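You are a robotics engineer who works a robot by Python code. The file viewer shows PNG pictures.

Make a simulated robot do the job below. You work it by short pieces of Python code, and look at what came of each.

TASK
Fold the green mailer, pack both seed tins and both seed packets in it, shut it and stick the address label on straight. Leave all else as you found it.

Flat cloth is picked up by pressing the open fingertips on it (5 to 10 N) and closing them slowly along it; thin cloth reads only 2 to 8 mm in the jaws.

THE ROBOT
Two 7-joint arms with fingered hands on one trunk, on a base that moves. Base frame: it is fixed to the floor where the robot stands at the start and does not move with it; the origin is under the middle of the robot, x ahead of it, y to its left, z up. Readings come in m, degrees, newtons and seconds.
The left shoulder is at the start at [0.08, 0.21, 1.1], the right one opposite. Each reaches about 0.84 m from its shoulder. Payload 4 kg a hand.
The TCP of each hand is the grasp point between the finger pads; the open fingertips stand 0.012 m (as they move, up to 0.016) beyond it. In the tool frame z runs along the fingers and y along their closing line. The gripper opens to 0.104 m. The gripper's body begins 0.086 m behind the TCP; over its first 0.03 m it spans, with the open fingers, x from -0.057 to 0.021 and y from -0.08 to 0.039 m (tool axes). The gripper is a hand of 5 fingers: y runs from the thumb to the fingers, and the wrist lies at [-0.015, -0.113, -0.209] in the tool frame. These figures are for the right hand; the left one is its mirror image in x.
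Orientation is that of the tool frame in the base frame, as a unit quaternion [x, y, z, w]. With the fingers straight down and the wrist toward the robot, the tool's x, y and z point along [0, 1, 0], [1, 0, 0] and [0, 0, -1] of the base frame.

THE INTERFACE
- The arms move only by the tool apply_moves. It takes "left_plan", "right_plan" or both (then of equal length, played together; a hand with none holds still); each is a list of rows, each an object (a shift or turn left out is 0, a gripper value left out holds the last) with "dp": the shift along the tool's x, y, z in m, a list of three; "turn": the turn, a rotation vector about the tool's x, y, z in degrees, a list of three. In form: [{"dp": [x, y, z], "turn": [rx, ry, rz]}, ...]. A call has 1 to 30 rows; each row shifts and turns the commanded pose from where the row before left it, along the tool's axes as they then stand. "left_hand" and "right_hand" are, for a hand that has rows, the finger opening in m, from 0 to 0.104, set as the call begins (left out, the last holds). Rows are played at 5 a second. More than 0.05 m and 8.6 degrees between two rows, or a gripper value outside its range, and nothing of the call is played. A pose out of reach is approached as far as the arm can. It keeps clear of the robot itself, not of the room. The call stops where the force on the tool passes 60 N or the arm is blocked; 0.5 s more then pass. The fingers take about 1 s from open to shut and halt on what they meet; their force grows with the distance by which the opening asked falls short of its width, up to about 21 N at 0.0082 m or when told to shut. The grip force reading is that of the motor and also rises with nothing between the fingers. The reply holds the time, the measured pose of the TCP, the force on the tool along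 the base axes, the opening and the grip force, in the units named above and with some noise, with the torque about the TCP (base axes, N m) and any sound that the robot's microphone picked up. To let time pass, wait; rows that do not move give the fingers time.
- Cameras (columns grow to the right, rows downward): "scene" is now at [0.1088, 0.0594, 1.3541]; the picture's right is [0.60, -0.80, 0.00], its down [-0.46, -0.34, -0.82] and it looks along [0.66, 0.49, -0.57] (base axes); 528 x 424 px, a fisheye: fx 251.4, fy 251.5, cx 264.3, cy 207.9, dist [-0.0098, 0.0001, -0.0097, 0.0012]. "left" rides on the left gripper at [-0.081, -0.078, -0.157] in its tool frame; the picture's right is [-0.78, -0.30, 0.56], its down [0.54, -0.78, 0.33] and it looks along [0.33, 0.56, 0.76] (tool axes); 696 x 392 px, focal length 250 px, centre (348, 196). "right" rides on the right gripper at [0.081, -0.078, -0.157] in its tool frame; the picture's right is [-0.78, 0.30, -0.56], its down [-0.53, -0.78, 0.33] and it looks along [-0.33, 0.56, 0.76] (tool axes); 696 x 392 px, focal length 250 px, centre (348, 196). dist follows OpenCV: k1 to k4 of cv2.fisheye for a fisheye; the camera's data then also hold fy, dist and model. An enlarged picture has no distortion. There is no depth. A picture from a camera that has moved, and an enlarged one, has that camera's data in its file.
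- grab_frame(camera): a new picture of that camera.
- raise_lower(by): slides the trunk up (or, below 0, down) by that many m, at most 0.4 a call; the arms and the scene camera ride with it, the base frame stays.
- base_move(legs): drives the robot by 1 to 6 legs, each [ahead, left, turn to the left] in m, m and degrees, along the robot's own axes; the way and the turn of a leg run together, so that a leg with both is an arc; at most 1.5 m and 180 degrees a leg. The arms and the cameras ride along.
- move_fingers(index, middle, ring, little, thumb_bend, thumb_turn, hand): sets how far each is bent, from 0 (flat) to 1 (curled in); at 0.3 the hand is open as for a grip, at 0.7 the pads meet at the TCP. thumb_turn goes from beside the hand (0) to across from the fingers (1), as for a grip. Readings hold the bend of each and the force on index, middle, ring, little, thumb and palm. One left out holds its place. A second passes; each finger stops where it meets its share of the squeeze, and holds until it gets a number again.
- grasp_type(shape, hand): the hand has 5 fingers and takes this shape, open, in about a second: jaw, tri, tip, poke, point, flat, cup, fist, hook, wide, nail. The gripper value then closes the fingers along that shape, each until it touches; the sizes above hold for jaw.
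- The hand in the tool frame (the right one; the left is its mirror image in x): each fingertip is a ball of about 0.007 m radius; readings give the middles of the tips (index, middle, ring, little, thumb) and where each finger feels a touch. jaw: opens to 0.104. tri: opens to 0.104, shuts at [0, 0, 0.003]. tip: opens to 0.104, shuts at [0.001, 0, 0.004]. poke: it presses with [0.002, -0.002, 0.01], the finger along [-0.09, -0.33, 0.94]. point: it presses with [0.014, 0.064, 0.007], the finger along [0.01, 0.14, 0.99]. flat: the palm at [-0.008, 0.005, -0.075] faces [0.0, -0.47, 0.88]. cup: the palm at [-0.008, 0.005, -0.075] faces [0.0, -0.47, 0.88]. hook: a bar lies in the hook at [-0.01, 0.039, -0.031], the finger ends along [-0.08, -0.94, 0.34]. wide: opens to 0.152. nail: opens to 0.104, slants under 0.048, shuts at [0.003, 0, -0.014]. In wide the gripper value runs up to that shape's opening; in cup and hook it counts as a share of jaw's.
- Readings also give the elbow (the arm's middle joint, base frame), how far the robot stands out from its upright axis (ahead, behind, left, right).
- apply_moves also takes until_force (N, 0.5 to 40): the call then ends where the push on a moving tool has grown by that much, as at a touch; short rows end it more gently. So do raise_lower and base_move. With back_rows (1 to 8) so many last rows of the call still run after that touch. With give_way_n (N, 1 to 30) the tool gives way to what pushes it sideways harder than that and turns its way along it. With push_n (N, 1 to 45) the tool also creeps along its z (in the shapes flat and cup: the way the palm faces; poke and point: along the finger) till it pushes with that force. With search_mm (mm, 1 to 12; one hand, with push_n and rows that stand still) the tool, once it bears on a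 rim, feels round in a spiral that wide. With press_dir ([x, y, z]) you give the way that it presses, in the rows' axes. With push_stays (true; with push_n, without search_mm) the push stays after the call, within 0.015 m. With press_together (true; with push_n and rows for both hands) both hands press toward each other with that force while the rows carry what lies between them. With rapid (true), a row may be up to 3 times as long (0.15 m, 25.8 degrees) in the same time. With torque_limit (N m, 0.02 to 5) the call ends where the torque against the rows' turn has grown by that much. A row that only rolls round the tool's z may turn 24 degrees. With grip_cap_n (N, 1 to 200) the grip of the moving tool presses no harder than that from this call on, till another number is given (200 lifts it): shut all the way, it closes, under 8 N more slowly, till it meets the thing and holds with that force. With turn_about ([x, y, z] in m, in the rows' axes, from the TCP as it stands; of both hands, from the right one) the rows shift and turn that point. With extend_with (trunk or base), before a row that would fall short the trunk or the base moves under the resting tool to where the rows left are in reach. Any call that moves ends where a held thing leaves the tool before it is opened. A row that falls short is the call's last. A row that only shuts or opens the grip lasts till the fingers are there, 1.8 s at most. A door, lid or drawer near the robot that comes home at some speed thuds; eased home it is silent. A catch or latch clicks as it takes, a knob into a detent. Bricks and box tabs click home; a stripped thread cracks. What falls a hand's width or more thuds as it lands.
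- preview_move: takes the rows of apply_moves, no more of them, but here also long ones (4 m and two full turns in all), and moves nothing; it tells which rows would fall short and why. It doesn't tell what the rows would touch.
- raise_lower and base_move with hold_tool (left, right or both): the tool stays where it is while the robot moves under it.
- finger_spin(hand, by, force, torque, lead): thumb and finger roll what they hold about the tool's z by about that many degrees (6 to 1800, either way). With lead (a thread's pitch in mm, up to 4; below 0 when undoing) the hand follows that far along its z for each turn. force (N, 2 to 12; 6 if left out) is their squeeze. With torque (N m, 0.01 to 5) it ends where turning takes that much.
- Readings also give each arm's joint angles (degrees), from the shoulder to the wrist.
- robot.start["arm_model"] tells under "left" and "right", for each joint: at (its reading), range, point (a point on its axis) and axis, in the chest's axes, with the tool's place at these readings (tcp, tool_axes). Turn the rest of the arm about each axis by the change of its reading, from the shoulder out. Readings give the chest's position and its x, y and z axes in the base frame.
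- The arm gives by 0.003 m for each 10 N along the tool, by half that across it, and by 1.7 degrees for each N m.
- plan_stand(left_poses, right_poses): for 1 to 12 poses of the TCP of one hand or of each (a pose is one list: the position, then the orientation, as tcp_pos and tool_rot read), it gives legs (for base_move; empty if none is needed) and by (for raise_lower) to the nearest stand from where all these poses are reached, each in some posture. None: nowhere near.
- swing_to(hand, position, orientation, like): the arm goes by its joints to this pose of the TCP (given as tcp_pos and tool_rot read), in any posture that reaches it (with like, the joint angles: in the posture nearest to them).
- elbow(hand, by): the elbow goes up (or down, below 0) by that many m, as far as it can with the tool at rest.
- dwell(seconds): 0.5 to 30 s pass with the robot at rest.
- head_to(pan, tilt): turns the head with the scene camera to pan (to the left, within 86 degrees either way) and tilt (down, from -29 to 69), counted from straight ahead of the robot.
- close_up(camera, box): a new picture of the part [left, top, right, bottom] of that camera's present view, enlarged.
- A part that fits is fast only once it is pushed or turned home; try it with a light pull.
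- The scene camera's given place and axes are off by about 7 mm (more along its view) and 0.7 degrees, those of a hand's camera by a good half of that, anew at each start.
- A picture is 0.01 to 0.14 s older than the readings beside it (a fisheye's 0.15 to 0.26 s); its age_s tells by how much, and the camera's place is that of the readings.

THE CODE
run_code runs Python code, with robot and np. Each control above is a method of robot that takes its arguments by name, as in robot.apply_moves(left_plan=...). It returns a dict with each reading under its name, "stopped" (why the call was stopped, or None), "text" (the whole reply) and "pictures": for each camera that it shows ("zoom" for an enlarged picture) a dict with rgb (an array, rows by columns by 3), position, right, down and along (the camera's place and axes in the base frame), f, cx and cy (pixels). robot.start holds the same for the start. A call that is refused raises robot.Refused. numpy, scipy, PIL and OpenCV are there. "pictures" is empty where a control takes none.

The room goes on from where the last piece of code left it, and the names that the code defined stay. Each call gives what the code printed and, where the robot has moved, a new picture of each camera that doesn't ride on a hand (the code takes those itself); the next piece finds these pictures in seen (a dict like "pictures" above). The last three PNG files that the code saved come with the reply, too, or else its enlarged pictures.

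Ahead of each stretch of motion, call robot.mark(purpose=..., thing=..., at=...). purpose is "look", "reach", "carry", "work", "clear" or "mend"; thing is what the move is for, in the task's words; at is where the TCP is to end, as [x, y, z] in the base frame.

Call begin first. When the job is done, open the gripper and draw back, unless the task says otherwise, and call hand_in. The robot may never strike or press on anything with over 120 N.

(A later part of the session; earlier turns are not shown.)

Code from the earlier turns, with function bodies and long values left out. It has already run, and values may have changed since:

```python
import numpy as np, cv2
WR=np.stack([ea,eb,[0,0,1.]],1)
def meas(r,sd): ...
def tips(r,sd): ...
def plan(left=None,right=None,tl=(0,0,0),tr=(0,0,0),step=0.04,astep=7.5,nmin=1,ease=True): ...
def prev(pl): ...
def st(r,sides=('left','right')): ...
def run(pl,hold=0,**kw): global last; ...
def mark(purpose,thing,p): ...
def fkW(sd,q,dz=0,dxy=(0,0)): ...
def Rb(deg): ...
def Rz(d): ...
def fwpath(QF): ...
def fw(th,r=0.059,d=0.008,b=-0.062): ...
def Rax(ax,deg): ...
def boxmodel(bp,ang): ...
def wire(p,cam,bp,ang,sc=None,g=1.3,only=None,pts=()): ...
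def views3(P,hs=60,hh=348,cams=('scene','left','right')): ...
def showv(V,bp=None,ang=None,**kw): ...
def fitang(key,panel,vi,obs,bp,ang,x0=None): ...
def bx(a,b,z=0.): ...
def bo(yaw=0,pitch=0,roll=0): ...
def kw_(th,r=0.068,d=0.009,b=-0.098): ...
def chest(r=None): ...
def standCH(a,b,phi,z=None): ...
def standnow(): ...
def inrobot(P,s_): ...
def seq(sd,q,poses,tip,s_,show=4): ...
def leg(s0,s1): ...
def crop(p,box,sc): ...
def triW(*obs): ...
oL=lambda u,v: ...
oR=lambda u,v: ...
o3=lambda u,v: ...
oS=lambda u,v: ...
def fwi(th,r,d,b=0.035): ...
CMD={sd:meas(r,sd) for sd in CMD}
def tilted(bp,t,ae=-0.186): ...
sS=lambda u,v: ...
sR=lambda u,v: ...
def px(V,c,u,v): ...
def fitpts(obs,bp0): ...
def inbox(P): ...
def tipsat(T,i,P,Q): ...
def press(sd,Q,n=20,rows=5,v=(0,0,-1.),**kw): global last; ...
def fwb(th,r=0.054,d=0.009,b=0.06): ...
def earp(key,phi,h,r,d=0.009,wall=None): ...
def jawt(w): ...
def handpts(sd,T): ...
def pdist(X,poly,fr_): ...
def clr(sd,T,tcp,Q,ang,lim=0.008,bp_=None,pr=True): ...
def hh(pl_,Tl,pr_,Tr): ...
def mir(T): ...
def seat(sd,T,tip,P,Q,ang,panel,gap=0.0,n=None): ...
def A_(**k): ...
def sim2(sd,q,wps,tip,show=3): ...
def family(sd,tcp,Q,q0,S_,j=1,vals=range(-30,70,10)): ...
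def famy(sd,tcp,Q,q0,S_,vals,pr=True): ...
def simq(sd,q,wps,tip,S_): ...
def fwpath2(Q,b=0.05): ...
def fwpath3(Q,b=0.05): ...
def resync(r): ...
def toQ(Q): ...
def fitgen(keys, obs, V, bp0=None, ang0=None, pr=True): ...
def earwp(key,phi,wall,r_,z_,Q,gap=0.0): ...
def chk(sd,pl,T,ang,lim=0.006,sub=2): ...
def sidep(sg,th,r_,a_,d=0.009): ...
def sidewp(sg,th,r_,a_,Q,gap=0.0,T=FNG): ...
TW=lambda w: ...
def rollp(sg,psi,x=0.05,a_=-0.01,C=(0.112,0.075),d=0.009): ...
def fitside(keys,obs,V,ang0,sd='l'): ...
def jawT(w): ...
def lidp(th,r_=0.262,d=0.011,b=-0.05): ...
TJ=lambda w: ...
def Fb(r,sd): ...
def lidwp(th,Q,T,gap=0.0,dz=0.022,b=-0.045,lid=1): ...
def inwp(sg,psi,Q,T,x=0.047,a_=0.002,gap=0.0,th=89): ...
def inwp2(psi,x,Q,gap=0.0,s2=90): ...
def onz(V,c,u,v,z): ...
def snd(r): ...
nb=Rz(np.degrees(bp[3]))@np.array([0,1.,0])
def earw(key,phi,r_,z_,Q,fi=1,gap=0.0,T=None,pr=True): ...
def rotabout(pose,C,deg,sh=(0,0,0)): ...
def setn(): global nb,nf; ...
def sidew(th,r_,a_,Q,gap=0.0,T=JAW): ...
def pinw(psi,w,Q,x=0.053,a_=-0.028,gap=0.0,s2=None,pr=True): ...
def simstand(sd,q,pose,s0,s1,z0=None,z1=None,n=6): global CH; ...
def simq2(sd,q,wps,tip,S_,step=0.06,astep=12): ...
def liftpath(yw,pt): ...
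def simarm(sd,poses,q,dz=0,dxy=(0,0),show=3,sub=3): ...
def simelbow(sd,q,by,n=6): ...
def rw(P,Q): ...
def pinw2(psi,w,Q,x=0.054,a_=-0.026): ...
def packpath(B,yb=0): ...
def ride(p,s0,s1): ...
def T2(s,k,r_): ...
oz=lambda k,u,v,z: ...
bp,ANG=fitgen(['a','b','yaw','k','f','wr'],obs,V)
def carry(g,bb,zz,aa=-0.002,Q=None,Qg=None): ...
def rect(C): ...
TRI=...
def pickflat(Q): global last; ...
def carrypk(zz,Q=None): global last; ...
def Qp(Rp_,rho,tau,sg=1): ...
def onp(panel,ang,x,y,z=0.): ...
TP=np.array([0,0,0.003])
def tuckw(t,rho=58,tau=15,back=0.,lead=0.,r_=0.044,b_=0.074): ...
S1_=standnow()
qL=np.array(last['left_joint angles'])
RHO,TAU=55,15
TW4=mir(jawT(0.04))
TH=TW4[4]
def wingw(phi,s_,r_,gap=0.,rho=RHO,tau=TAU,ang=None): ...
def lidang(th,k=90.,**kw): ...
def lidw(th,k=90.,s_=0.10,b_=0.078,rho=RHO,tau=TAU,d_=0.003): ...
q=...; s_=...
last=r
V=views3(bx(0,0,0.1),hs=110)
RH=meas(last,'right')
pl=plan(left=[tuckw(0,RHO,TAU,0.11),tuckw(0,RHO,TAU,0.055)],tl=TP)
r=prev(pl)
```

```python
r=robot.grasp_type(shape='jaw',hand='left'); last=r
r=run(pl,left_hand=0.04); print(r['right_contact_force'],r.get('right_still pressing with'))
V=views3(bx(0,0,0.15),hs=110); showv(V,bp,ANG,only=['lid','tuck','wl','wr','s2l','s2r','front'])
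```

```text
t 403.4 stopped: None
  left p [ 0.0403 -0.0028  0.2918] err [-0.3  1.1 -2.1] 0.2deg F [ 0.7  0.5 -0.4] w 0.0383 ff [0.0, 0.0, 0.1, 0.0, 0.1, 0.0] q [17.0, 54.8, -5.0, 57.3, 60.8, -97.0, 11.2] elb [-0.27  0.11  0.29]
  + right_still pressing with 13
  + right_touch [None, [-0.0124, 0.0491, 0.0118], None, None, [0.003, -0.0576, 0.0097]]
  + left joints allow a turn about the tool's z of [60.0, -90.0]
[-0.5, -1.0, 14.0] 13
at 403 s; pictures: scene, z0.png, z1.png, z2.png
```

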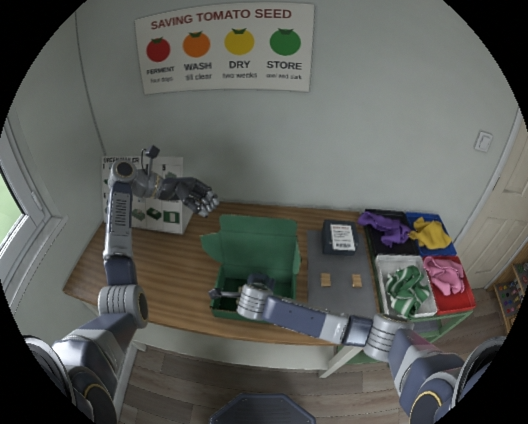

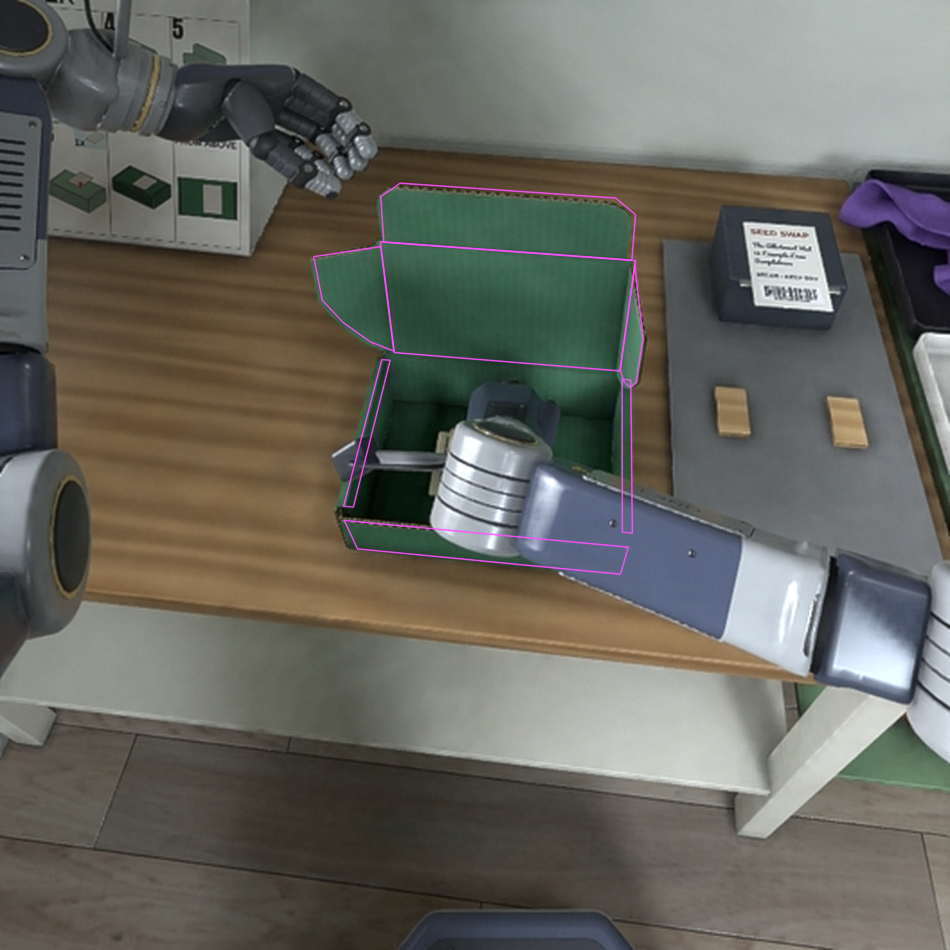

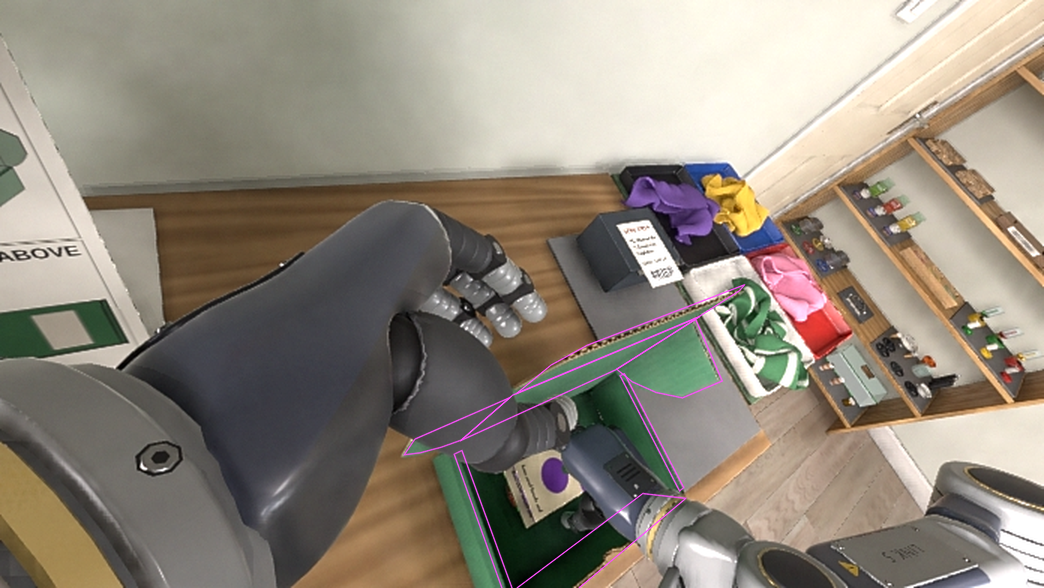

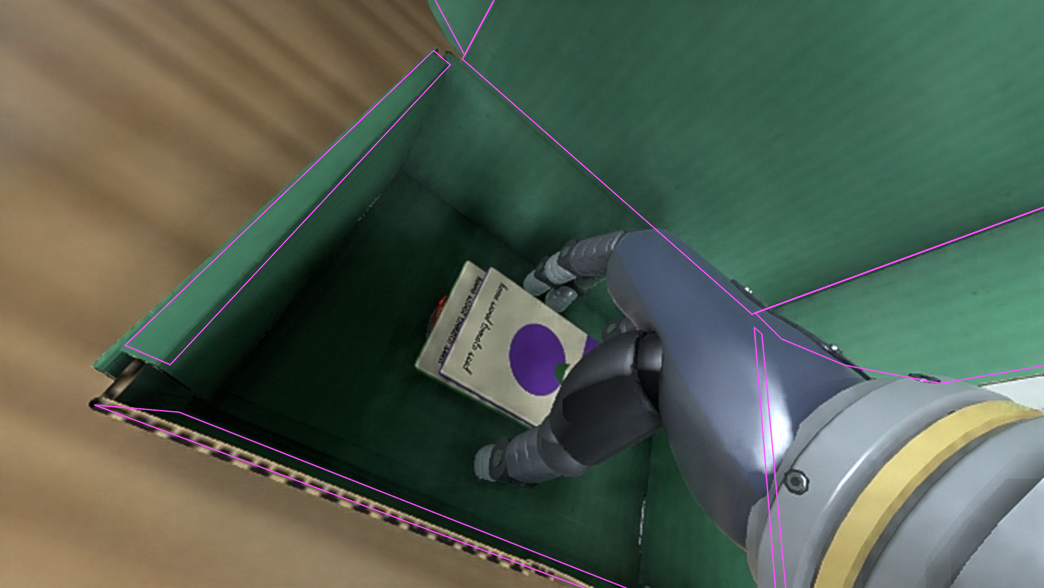

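```python
pl=plan(left=[tuckw(0,RHO,TAU)],tl=TP,step=0.025); chk('left',pl,mir(jawT(0.03)),ANG,0.02)
r=run(pl,left_hand=0.03)
r=robot.apply_moves(left_plan=[{}],left_hand=0.0,grip_cap_n=12); last=r; st(r,['left']); print(np.array([inbox(t) for t in tips(r,'left')]).round(3))
V=views3(bx(0,0,0.15),hs=110); showv(V,bp,ANG,only=['lid','tuck','wl','wr'])
```

```text
left 3 rows {'tuck': ('i7', 13, 'row1')}
t 404.4 stopped: None
  left p [ 0.036  -0.0494  0.2618] err [-2.9 -0.4 -0.6] 0.2deg F [ 0.1  0.1 -0.2] w 0.0296 ff [0.1, 0.0, 0.0, 0.0, 0.0, 0.0] q [13.6, 49.1, -7.6, 61.6, 60.4, -91.5, 13.0] elb [-0.28  0.09  0.26]
  + right_still pressing with 13
  + right_touch [None, [-0.0119, 0.0492, 0.0119], None, None, [0.0028, -0.0583, 0.0106]]
  + left joints allow a turn about the tool's z of [60.0, -100.0]
t 406.4 stopped: None
  left p [ 0.0364 -0.0493  0.2619] err [-2.4 -0.3 -0.5] 0.5deg F [0.7 0.6 0.3] w 0.0028 ff [3.8, 3.5, 3.4, 0.1, 9.6, 0.0] q [13.6, 49.1, -7.5, 61.7, 60.5, -91.5, 12.8] elb [-0.28  0.09  0.26]
  + left_mean force [0.34, 0.29, 0.22]
  + left_touch [[-0.0063, 0.0009, 0.0042], [0.0108, 0.0008, 0.0049], [0.0268, 0.0012, 0.0012], None, [-0.0007, -0.0039, 0.0011]]
  + right_mean force [-0.07, -0.26, 13.51]
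  + right_still pressing with 13
  + right_touch [None, [-0.0123, 0.049, 0.0124], None, None, [0.0031, -0.0578, 0.0103]]
  + left joints allow a turn about the tool's z of [60.0, -100.0]
[[0.096 0.069 0.263]
 [0.096 0.079 0.25 ]
 [0.094 0.09  0.238]
 [0.097 0.109 0.233]
 [0.083 0.076 0.262]]
at 406 s; pictures: scene, z0.png, z1.png, z2.png
```

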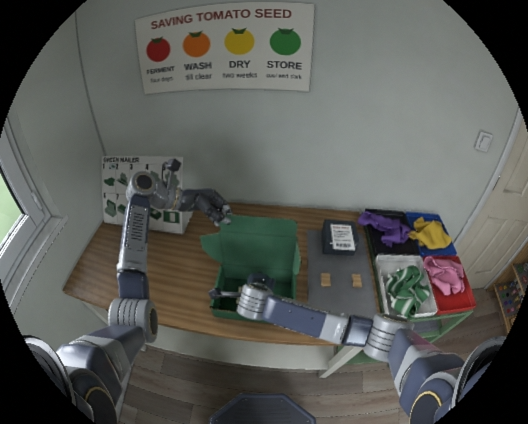

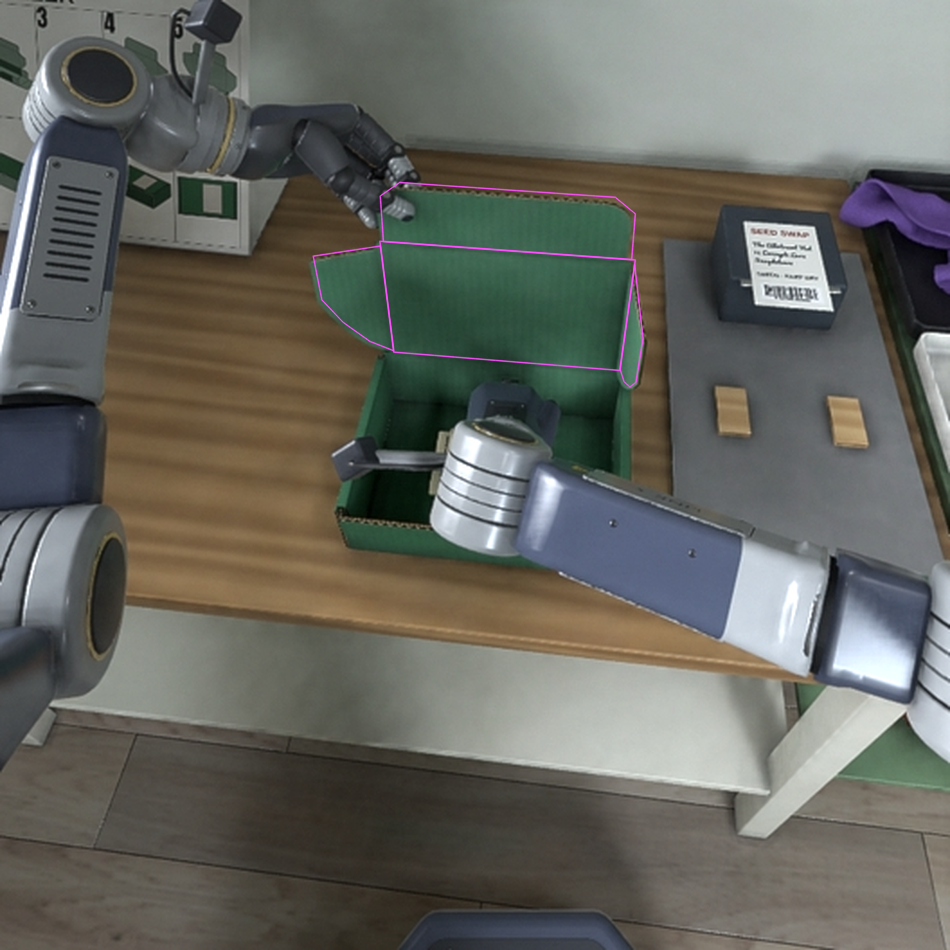

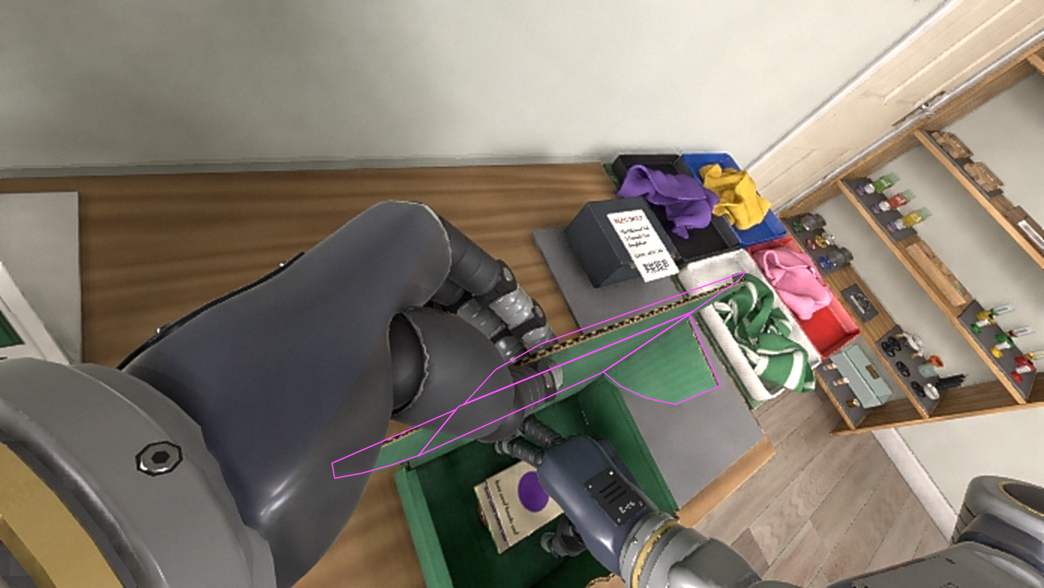

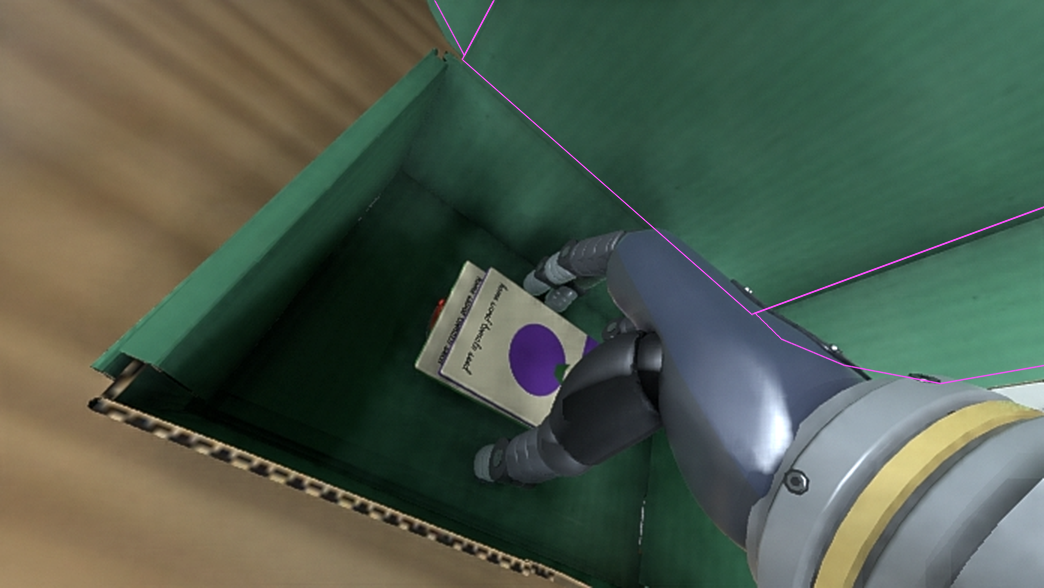

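```python
mark('work','green mailer (fold the tuck flap)',tuckw(105,RHO,TAU)[0])
pl=plan(left=[tuckw(8,RHO,TAU,lead=8),tuckw(20,RHO,TAU,lead=8),tuckw(35,RHO,TAU,lead=6),tuckw(50,RHO,TAU,lead=3)],tl=TP,astep=7,ease=False)
r=run(pl); print(Fb(r,'left'),Fb(r,'right'),snd(r))
V=views3(bx(0,0,0.15),hs=110); showv(V,bp,A_(t=50),only=['lid','tuck','wl','wr'])
```

```text
t 408.4 stopped: None
  left p [ 0.0009 -0.0474  0.2566] err [-1.6  2.   7.4] 0.7deg F [-1.   2.4 12.3] w 0.0024 ff [11.0, 1.4, 0.0, 0.0, 9.0, 0.1] q [14.0, 22.0, 0.5, 83.9, 80.4, -70.7, -39.4] elb [-0.4   0.05  0.19]
  + left_touch [[-0.0088, 0.0057, 0.0041], [0.0086, -0.0012, 0.0024], None, None, [-0.0012, -0.0002, 0.002]]
  + right_still pressing with 13
  + right_touch [None, [-0.0119, 0.0503, 0.0123], None, None, [0.0028, -0.0571, 0.0098]]
  + left joints allow a turn about the tool's z of [130.0, -190.0]
[-1.   2.4 12.3] [ 0.4 -1.3 13.3] []
at 408 s; pictures: scene, z0.png, z1.png, z2.png
```

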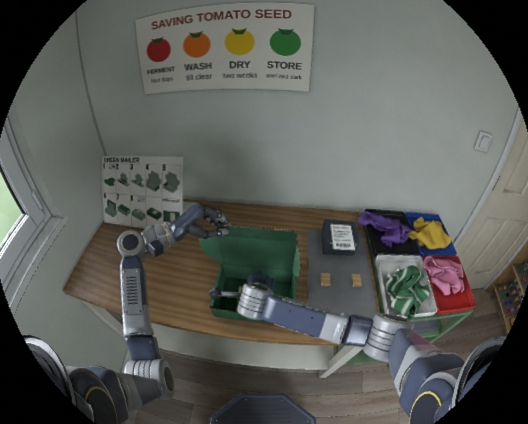

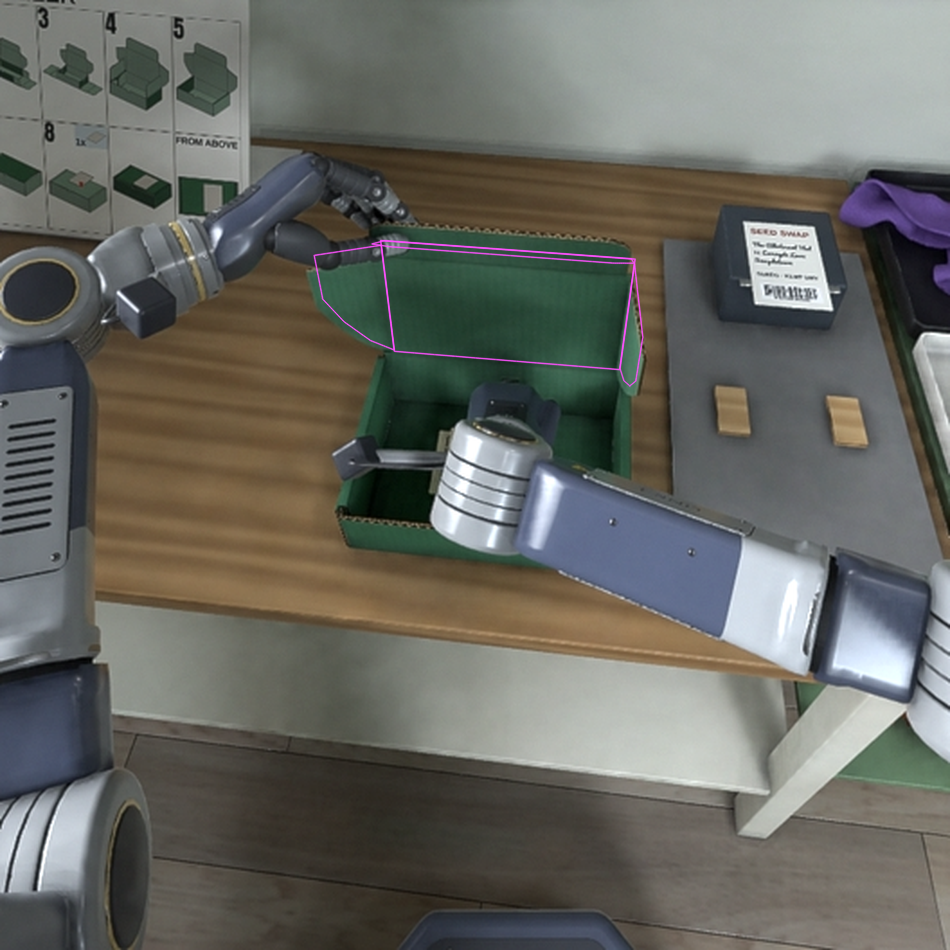

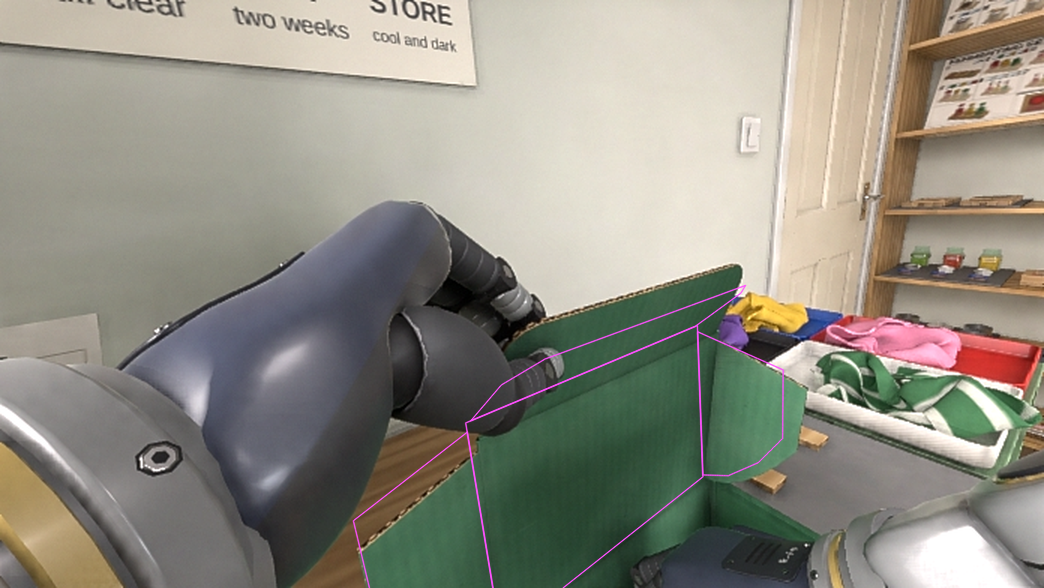

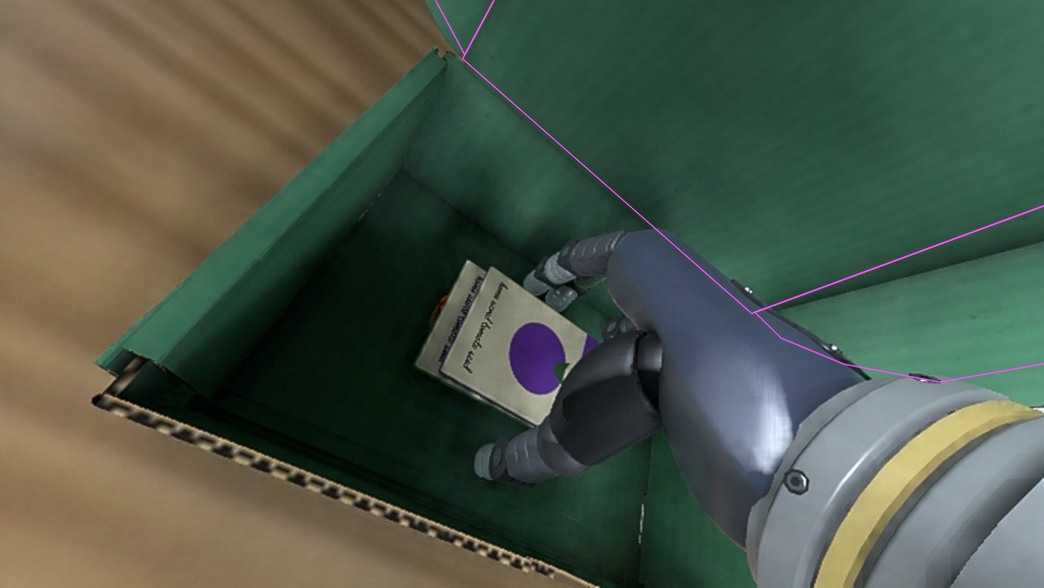

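```python
obs=[(('wl',4),'left',359,551),(('wr',4),'left',807,392),(('tuck',2,3),'left',700,271),(('tuck',2,3),'left',600,303),(('tuck',2,3),'scene',500,232),(('wl',4),'scene',308,270),(('lid',2),'left',712,340),(('lid',0,1),'right',1040,244),(('lid',0,1),'right',850,293)]
b_,a_=fitgen(['k','lid','t','wl','wr'],obs,V,ang0=A_(t=20,lid=5))
showv(V,b_,a_,only=['lid','tuck','wl','wr'])
print(np.array([inbox(t) for t in tips(last,'left')]).round(3), last['left_torque'] if 'left_torque' in last else [k for k in last if 'torq' in k])
o,Rm=boxmodel(b_,a_)[1]['tuck']; print(((tips(last,'left')-o)@Rm).round(3), inbox(o).round(3))
```

```text
{'k': 88.9, 'lid': 4.4, 't': 14.5, 'wl': -1.8, 'wr': 91.2} res [1.1, 1.1, 0.1, 1.1, 1.1, 0.7, 113.5, 0.5, 0.1]
[[0.061 0.07  0.264]
 [0.066 0.081 0.251]
 [0.074 0.094 0.243]
 [0.082 0.111 0.243]
 [0.05  0.078 0.254]] ['left_wrist_torque', 'right_wrist_torque']
[[ 0.047  0.07  -0.008]
 [ 0.033  0.081 -0.009]
 [ 0.023  0.094 -0.014]
 [ 0.02   0.111 -0.022]
 [ 0.04   0.078  0.005]] [ 0.067 -0.     0.217]
at 408 s; pictures: z0.png, z1.png, z2.png
```

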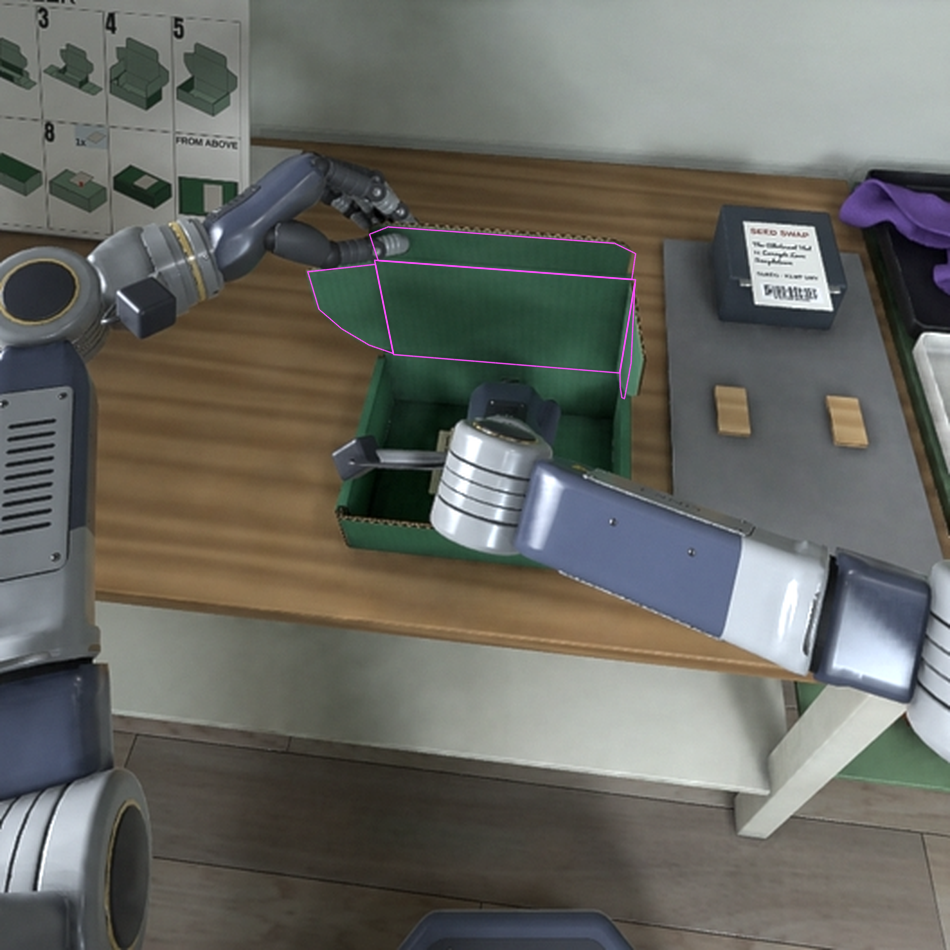

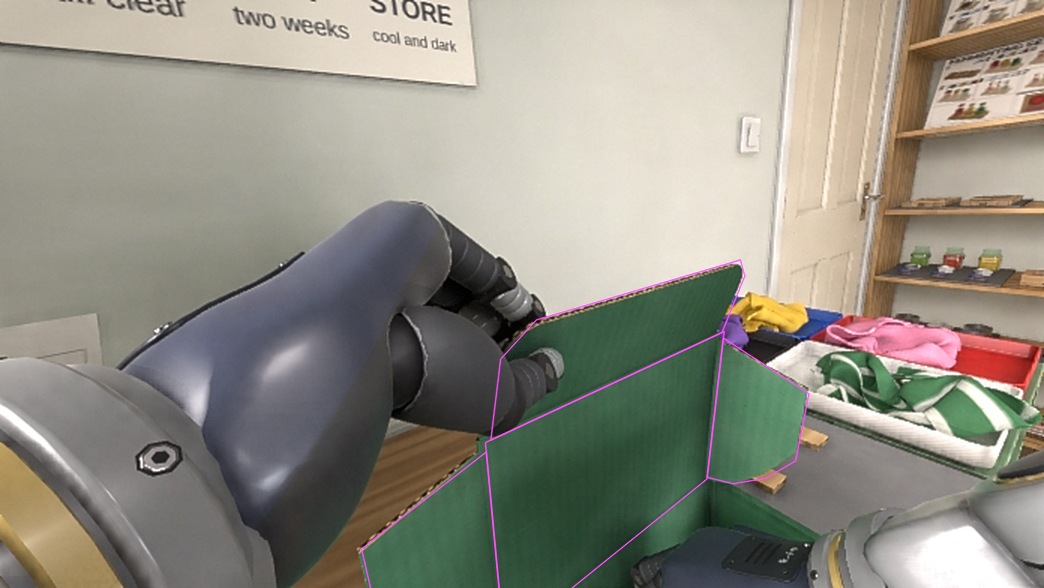

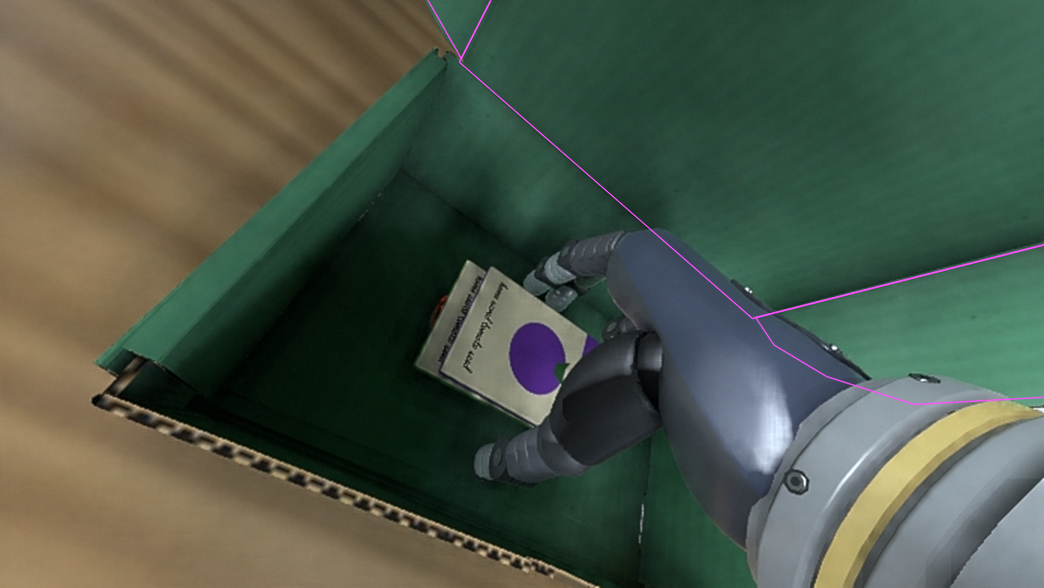

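```python
pl=plan(left=[tuckw(60,RHO,TAU,lead=0),tuckw(72,RHO,TAU,lead=0)],tl=TP,astep=5,ease=False)
r=run(pl,left_hand=0.0,grip_cap_n=17); print(Fb(r,'left'),Fb(r,'right'),snd(r))
V=views3(bx(0,0,0.15),hs=110); showv(V,bp,A_(t=72),only=['lid','tuck','wl','wr'])
```

```text
t 409.6 stopped: None
  left p [-0.01   -0.0473  0.2417] err [-2.8  2.2  6.9] 1.0deg F [-0.8  1.5 11. ] w 0.002 ff [12.0, 6.2, 1.3, 0.1, 12.1, 0.0] q [12.3, 16.5, 3.9, 79.2, 96.8, -70.3, -69.4] elb [-0.42  0.04  0.18]
  + left_touch [[-0.008, 0.0064, 0.0052], [0.0088, 0.0009, 0.0037], [0.0258, -0.0044, -0.0013], None, [-0.0016, 0.0, 0.0001]]
  + right_still pressing with 13
  + right_touch [None, [-0.0119, 0.0498, 0.0115], None, None, [0.0029, -0.0576, 0.0102]]
  + left joints allow a turn about the tool's z of [120.0, -210.0]
[-0.8  1.5 11. ] [ 0.  -0.9 11.8] []
at 410 s; pictures: scene, z0.png, z1.png, z2.png
```

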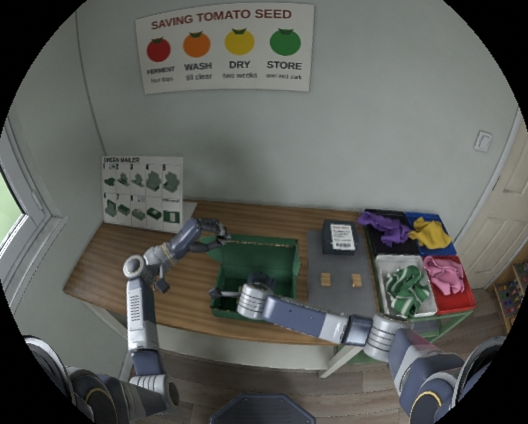

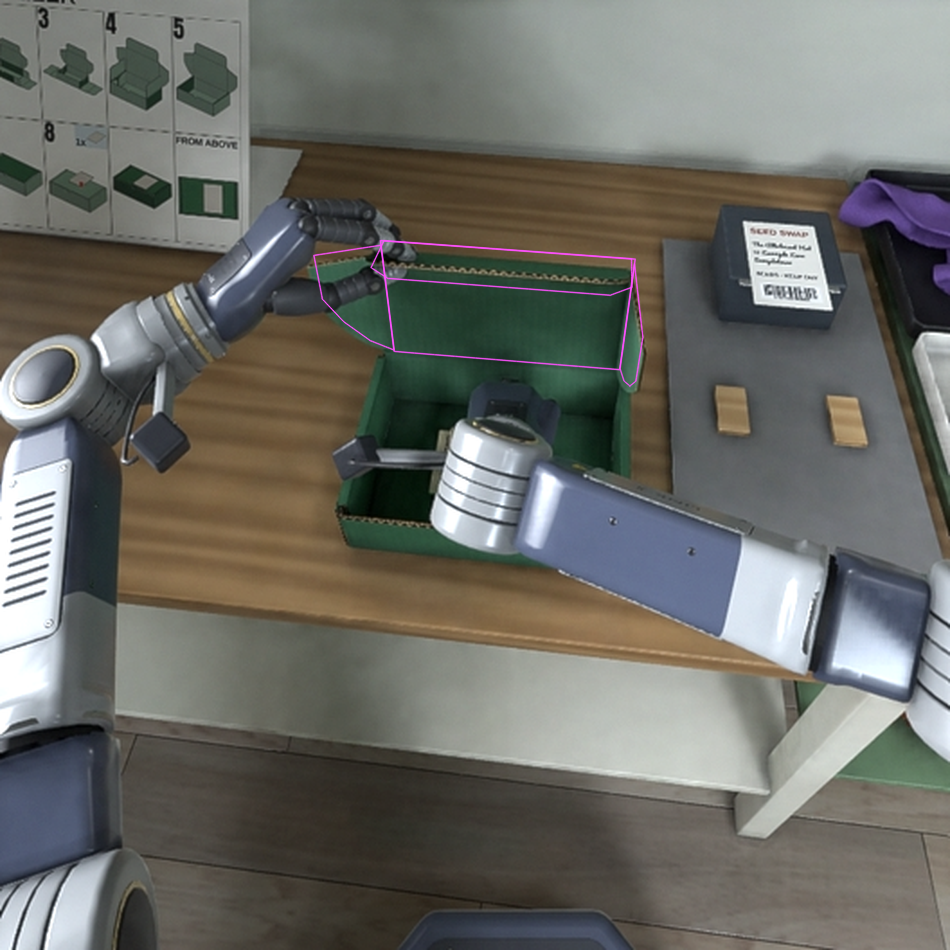

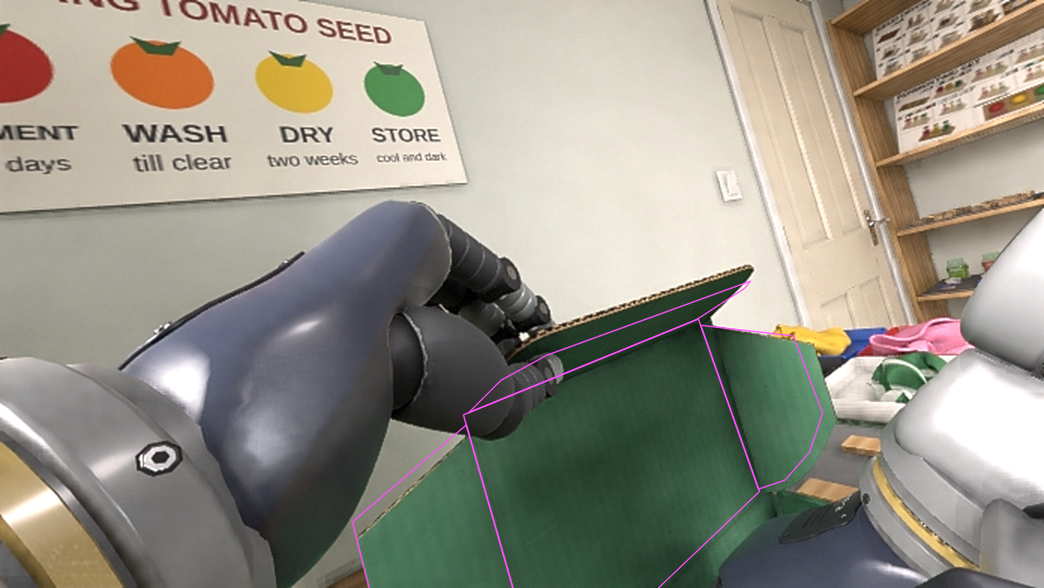

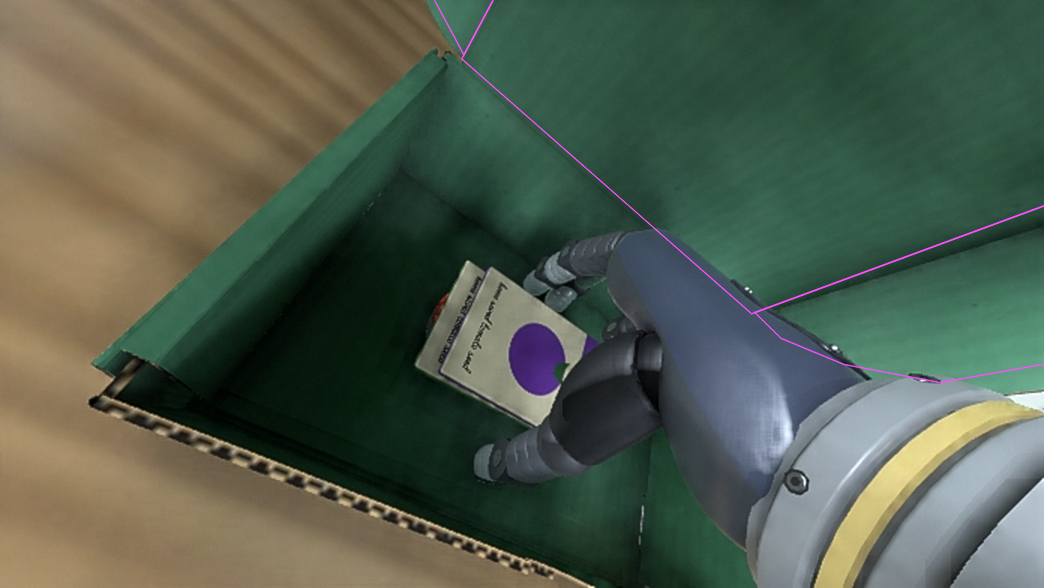

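```python
def mom(r,sd,o,ax):
    F=WR.T@np.array(r.get(sd+'_mean force',r[sd+'_contact_force'])); F=WR.T@np.array(r[sd+'_contact_force']); T=WR.T@np.array(r[sd+'_wrist_torque']); p=meas(r,sd)[0]
    return float((T+np.cross(p-o,F))@ax)
obs=[(('wl',4),'left',357,538),(('tuck',2,3),'left',700,279),(('tuck',2,3),'left',600,311),(('tuck',2,3),'scene',500,270),(('wl',4),'scene',309,265),(('lid',1),'left',711,320),(('lid',0,1),'right',1040,225),(('lid',0,1),'right',850,285)]
b_,a_=fitgen(['lid','t'],obs,V,ang0=A_(t=50,lid=3))
Fr=boxmodel(b_,a_)[1]; print(mom(last,'left',Fr['tuck'][0],nb),mom(last,'left',Fr['lid'][0],nb),last['left_wrist_torque'])
o,Rm=Fr['tuck']; print(((tips(last,'left')-o)@Rm).round(3), inbox(o).round(3))
```

```text
{'lid': 4.7, 't': 55.8} res [4.0, 0.4, 0.6, 5.3, 1.2, 2.9, 0.3, 0.8]
0.2875127370180876 0.1951444612888033 [-0.06, -0.09, 0.1]
[[ 0.044  0.069 -0.01 ]
 [ 0.03   0.081 -0.009]
 [ 0.02   0.095 -0.008]
 [ 0.014  0.112 -0.015]
 [ 0.043  0.076  0.003]] [0.078 0.    0.217]
at 410 s; pictures: none, as the robot has not moved
```

```python
P,Q=tuckw(112,RHO,TAU,lead=-8); print(hh((P-Q@TP,Q),mir(jawT(0.002)),meas(last,'right'),TRI))
pl=plan(left=[tuckw(85,RHO,TAU,lead=-2),tuckw(100,RHO,TAU,lead=-5),tuckw(112,RHO,TAU,lead=-8)],tl=TP,astep=7,ease=False)
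r=run(pl); print(Fb(r,'left'),Fb(r,'right'),snd(r),mom(r,'left',onp('tuck',ANG,0,0)[0],nb))
V=views3(bx(0,0,0.15),hs=110); showv(V,bp,A_(t=105),only=['lid','tuck','wl','wr'])
```

```text
('t0', 'cam', 62)
t 411.6 stopped: None
  left p [-0.0093 -0.0493  0.2082] err [-0.4  0.2  4.3] 1.2deg F [ 0.3 -1.1  7.8] w 0.0015 ff [8.1, 5.7, 4.9, 0.1, 11.0, 0.0] q [8.9, 21.1, 8.1, 54.1, 116.9, -88.0, -118.0] elb [-0.4   0.04  0.19]
  + left_touch [[-0.0054, 0.0008, 0.0036], [0.0115, 0.0011, 0.0051], [0.0259, -0.0007, 0.0006], None, [0.0009, -0.0027, 0.0009]]
  + right_still pressing with 13
  + right_touch [None, [-0.0109, 0.0489, 0.0118], None, None, [0.0024, -0.0583, 0.0101]]
  + left joints allow a turn about the tool's z of [70.0, -80.0]
[ 0.3 -1.1  7.8] [ 0.4 -0.6 12.1] [] 0.1859514421716223
at 412 s; pictures: scene, z0.png, z1.png, z2.png
```

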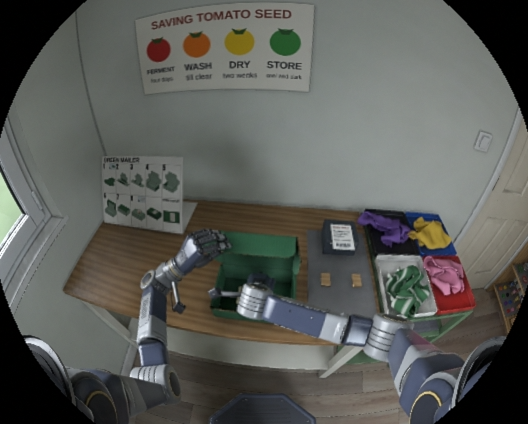

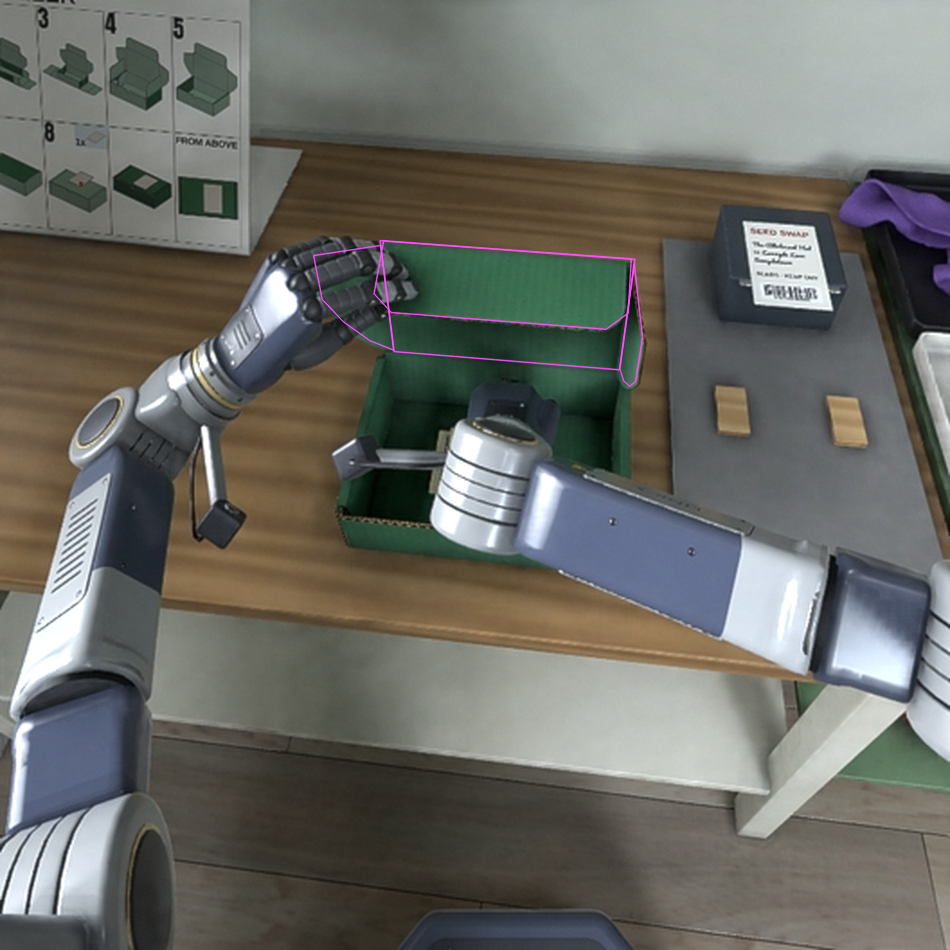

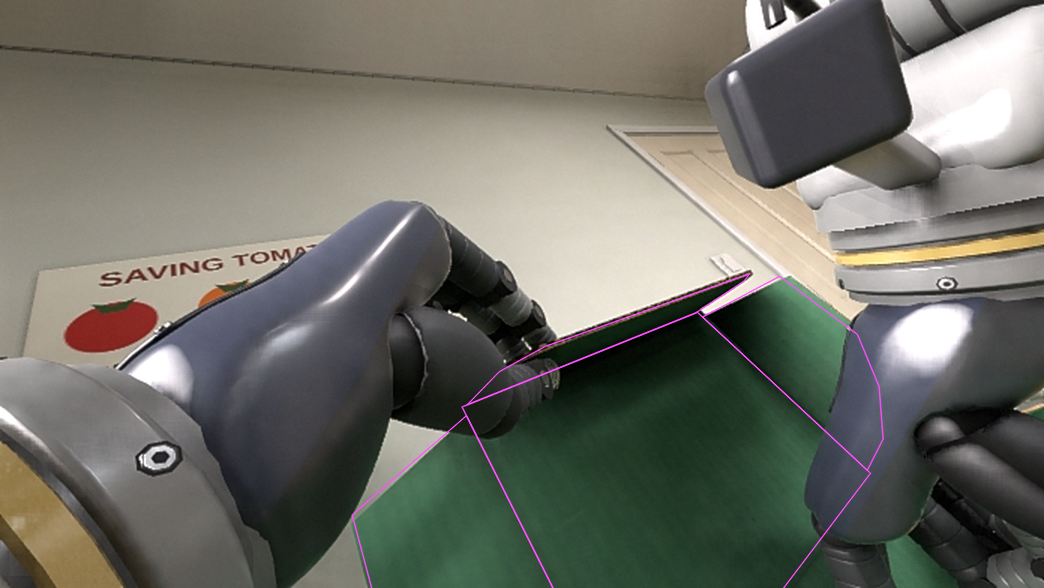

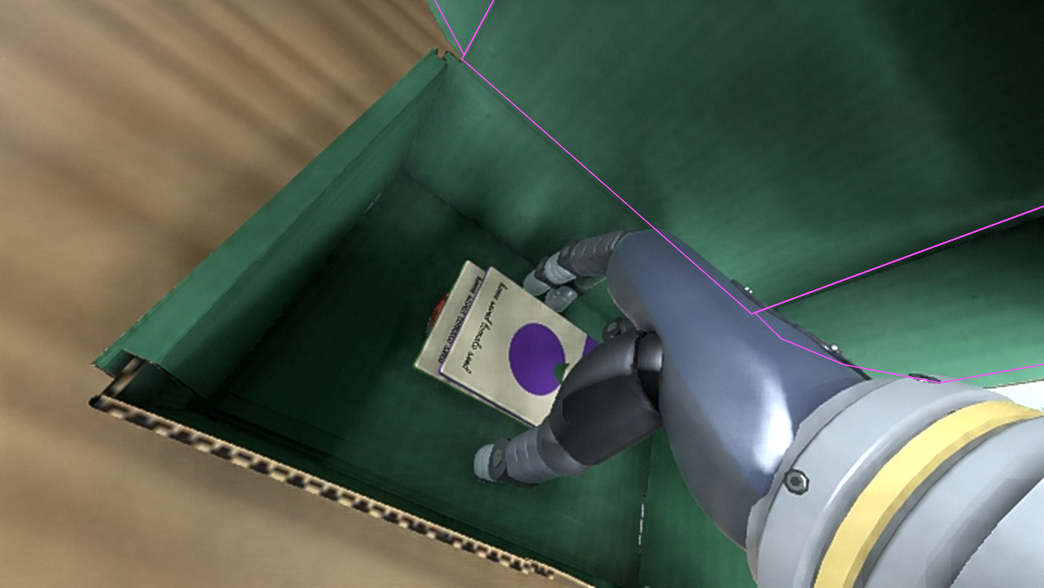

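```python
def th_(w): return (w[0]+w[1]@(TH-TP),w[1])
Pw,Qw=wingw(0,0.072,0.046,gap=0.005,tau=10); print(inbox(Pw))
wps=[th_(tuckw(85,RHO,TAU,back=0.012)),th_(tuckw(62,RHO,TAU,back=0.055,r_=0.035)),(bx(0.07,0.185,0.215),tuckw(25,RHO,12)[1]),(bx(0.108,0.182,0.165),Qw),(Pw,Qw)]
pl=plan(left=wps,tl=TH); 
for t in (60,75): chk('left',pl,TW4,A_(t=t),0.012)
print(simq('left',np.array(last['left_joint angles']),wps,TH,S1_)[1]); r=prev(pl)
```

```text
[0.10517448 0.153      0.14417441]
left 16 rows {'tuck': ('i5', -8, 'row2'), 'wl': ('t6', 3, 'row16')}
left 16 rows {'tuck': ('m6', -8, 'row1'), 'wl': ('t6', 3, 'row16')}
ey0.22 err0.000 q4min23 marg30 q[ 18.  55.  -5.  26.  62. -78. -16.]
16 rows: every row is in reach
left fingertips at the last pose, as now bent (base frame): [[0.586, 0.743, 0.945], [0.582, 0.75, 0.931], [0.576, 0.762, 0.921], [0.569, 0.779, 0.914], [0.571, 0.743, 0.942]]
at 412 s; pictures: scene
```

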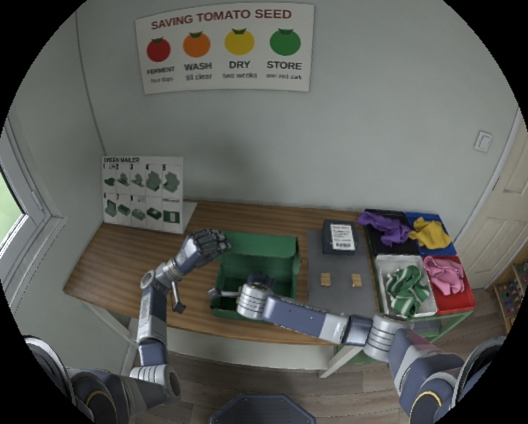

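```python
mark('reach','green mailer (left wing)',pl['left'][-1][0])
r=run(pl,left_hand=0.04); print(Fb(r,'left'),Fb(r,'right'),snd(r)); print(np.array([inbox(t) for t in tips(r,'left')]).round(3))
V=views3(bx(0,0,0.15),hs=110); showv(V,bp,A_(t=58),only=['lid','tuck','wl','wr'])
```

```text
t 415.8 stopped: None
  left p [0.0758 0.026  0.1435] err [-1.4 -0.8  2.2] 0.2deg F [-0.3  0.2  0.3] w 0.0419 ff [0.0, 0.0, 0.0, 0.1, 0.0, 0.0] q [18.0, 53.4, -5.2, 30.1, 62.1, -78.6, -14.4] elb [-0.27  0.11  0.28]
  + right_still pressing with 13
  + right_touch [None, [-0.0118, 0.0492, 0.0116], None, None, [0.0035, -0.0583, 0.01]]
  + left joints allow a turn about the tool's z of [20.0, -80.0]
[-0.3  0.3  0.3] [ 0.2 -1.7 13.6] []
[[0.158 0.141 0.141]
 [0.157 0.151 0.128]
 [0.158 0.163 0.117]
 [0.16  0.181 0.111]
 [0.104 0.154 0.148]]
at 416 s; pictures: scene, z0.png, z1.png, z2.png
```

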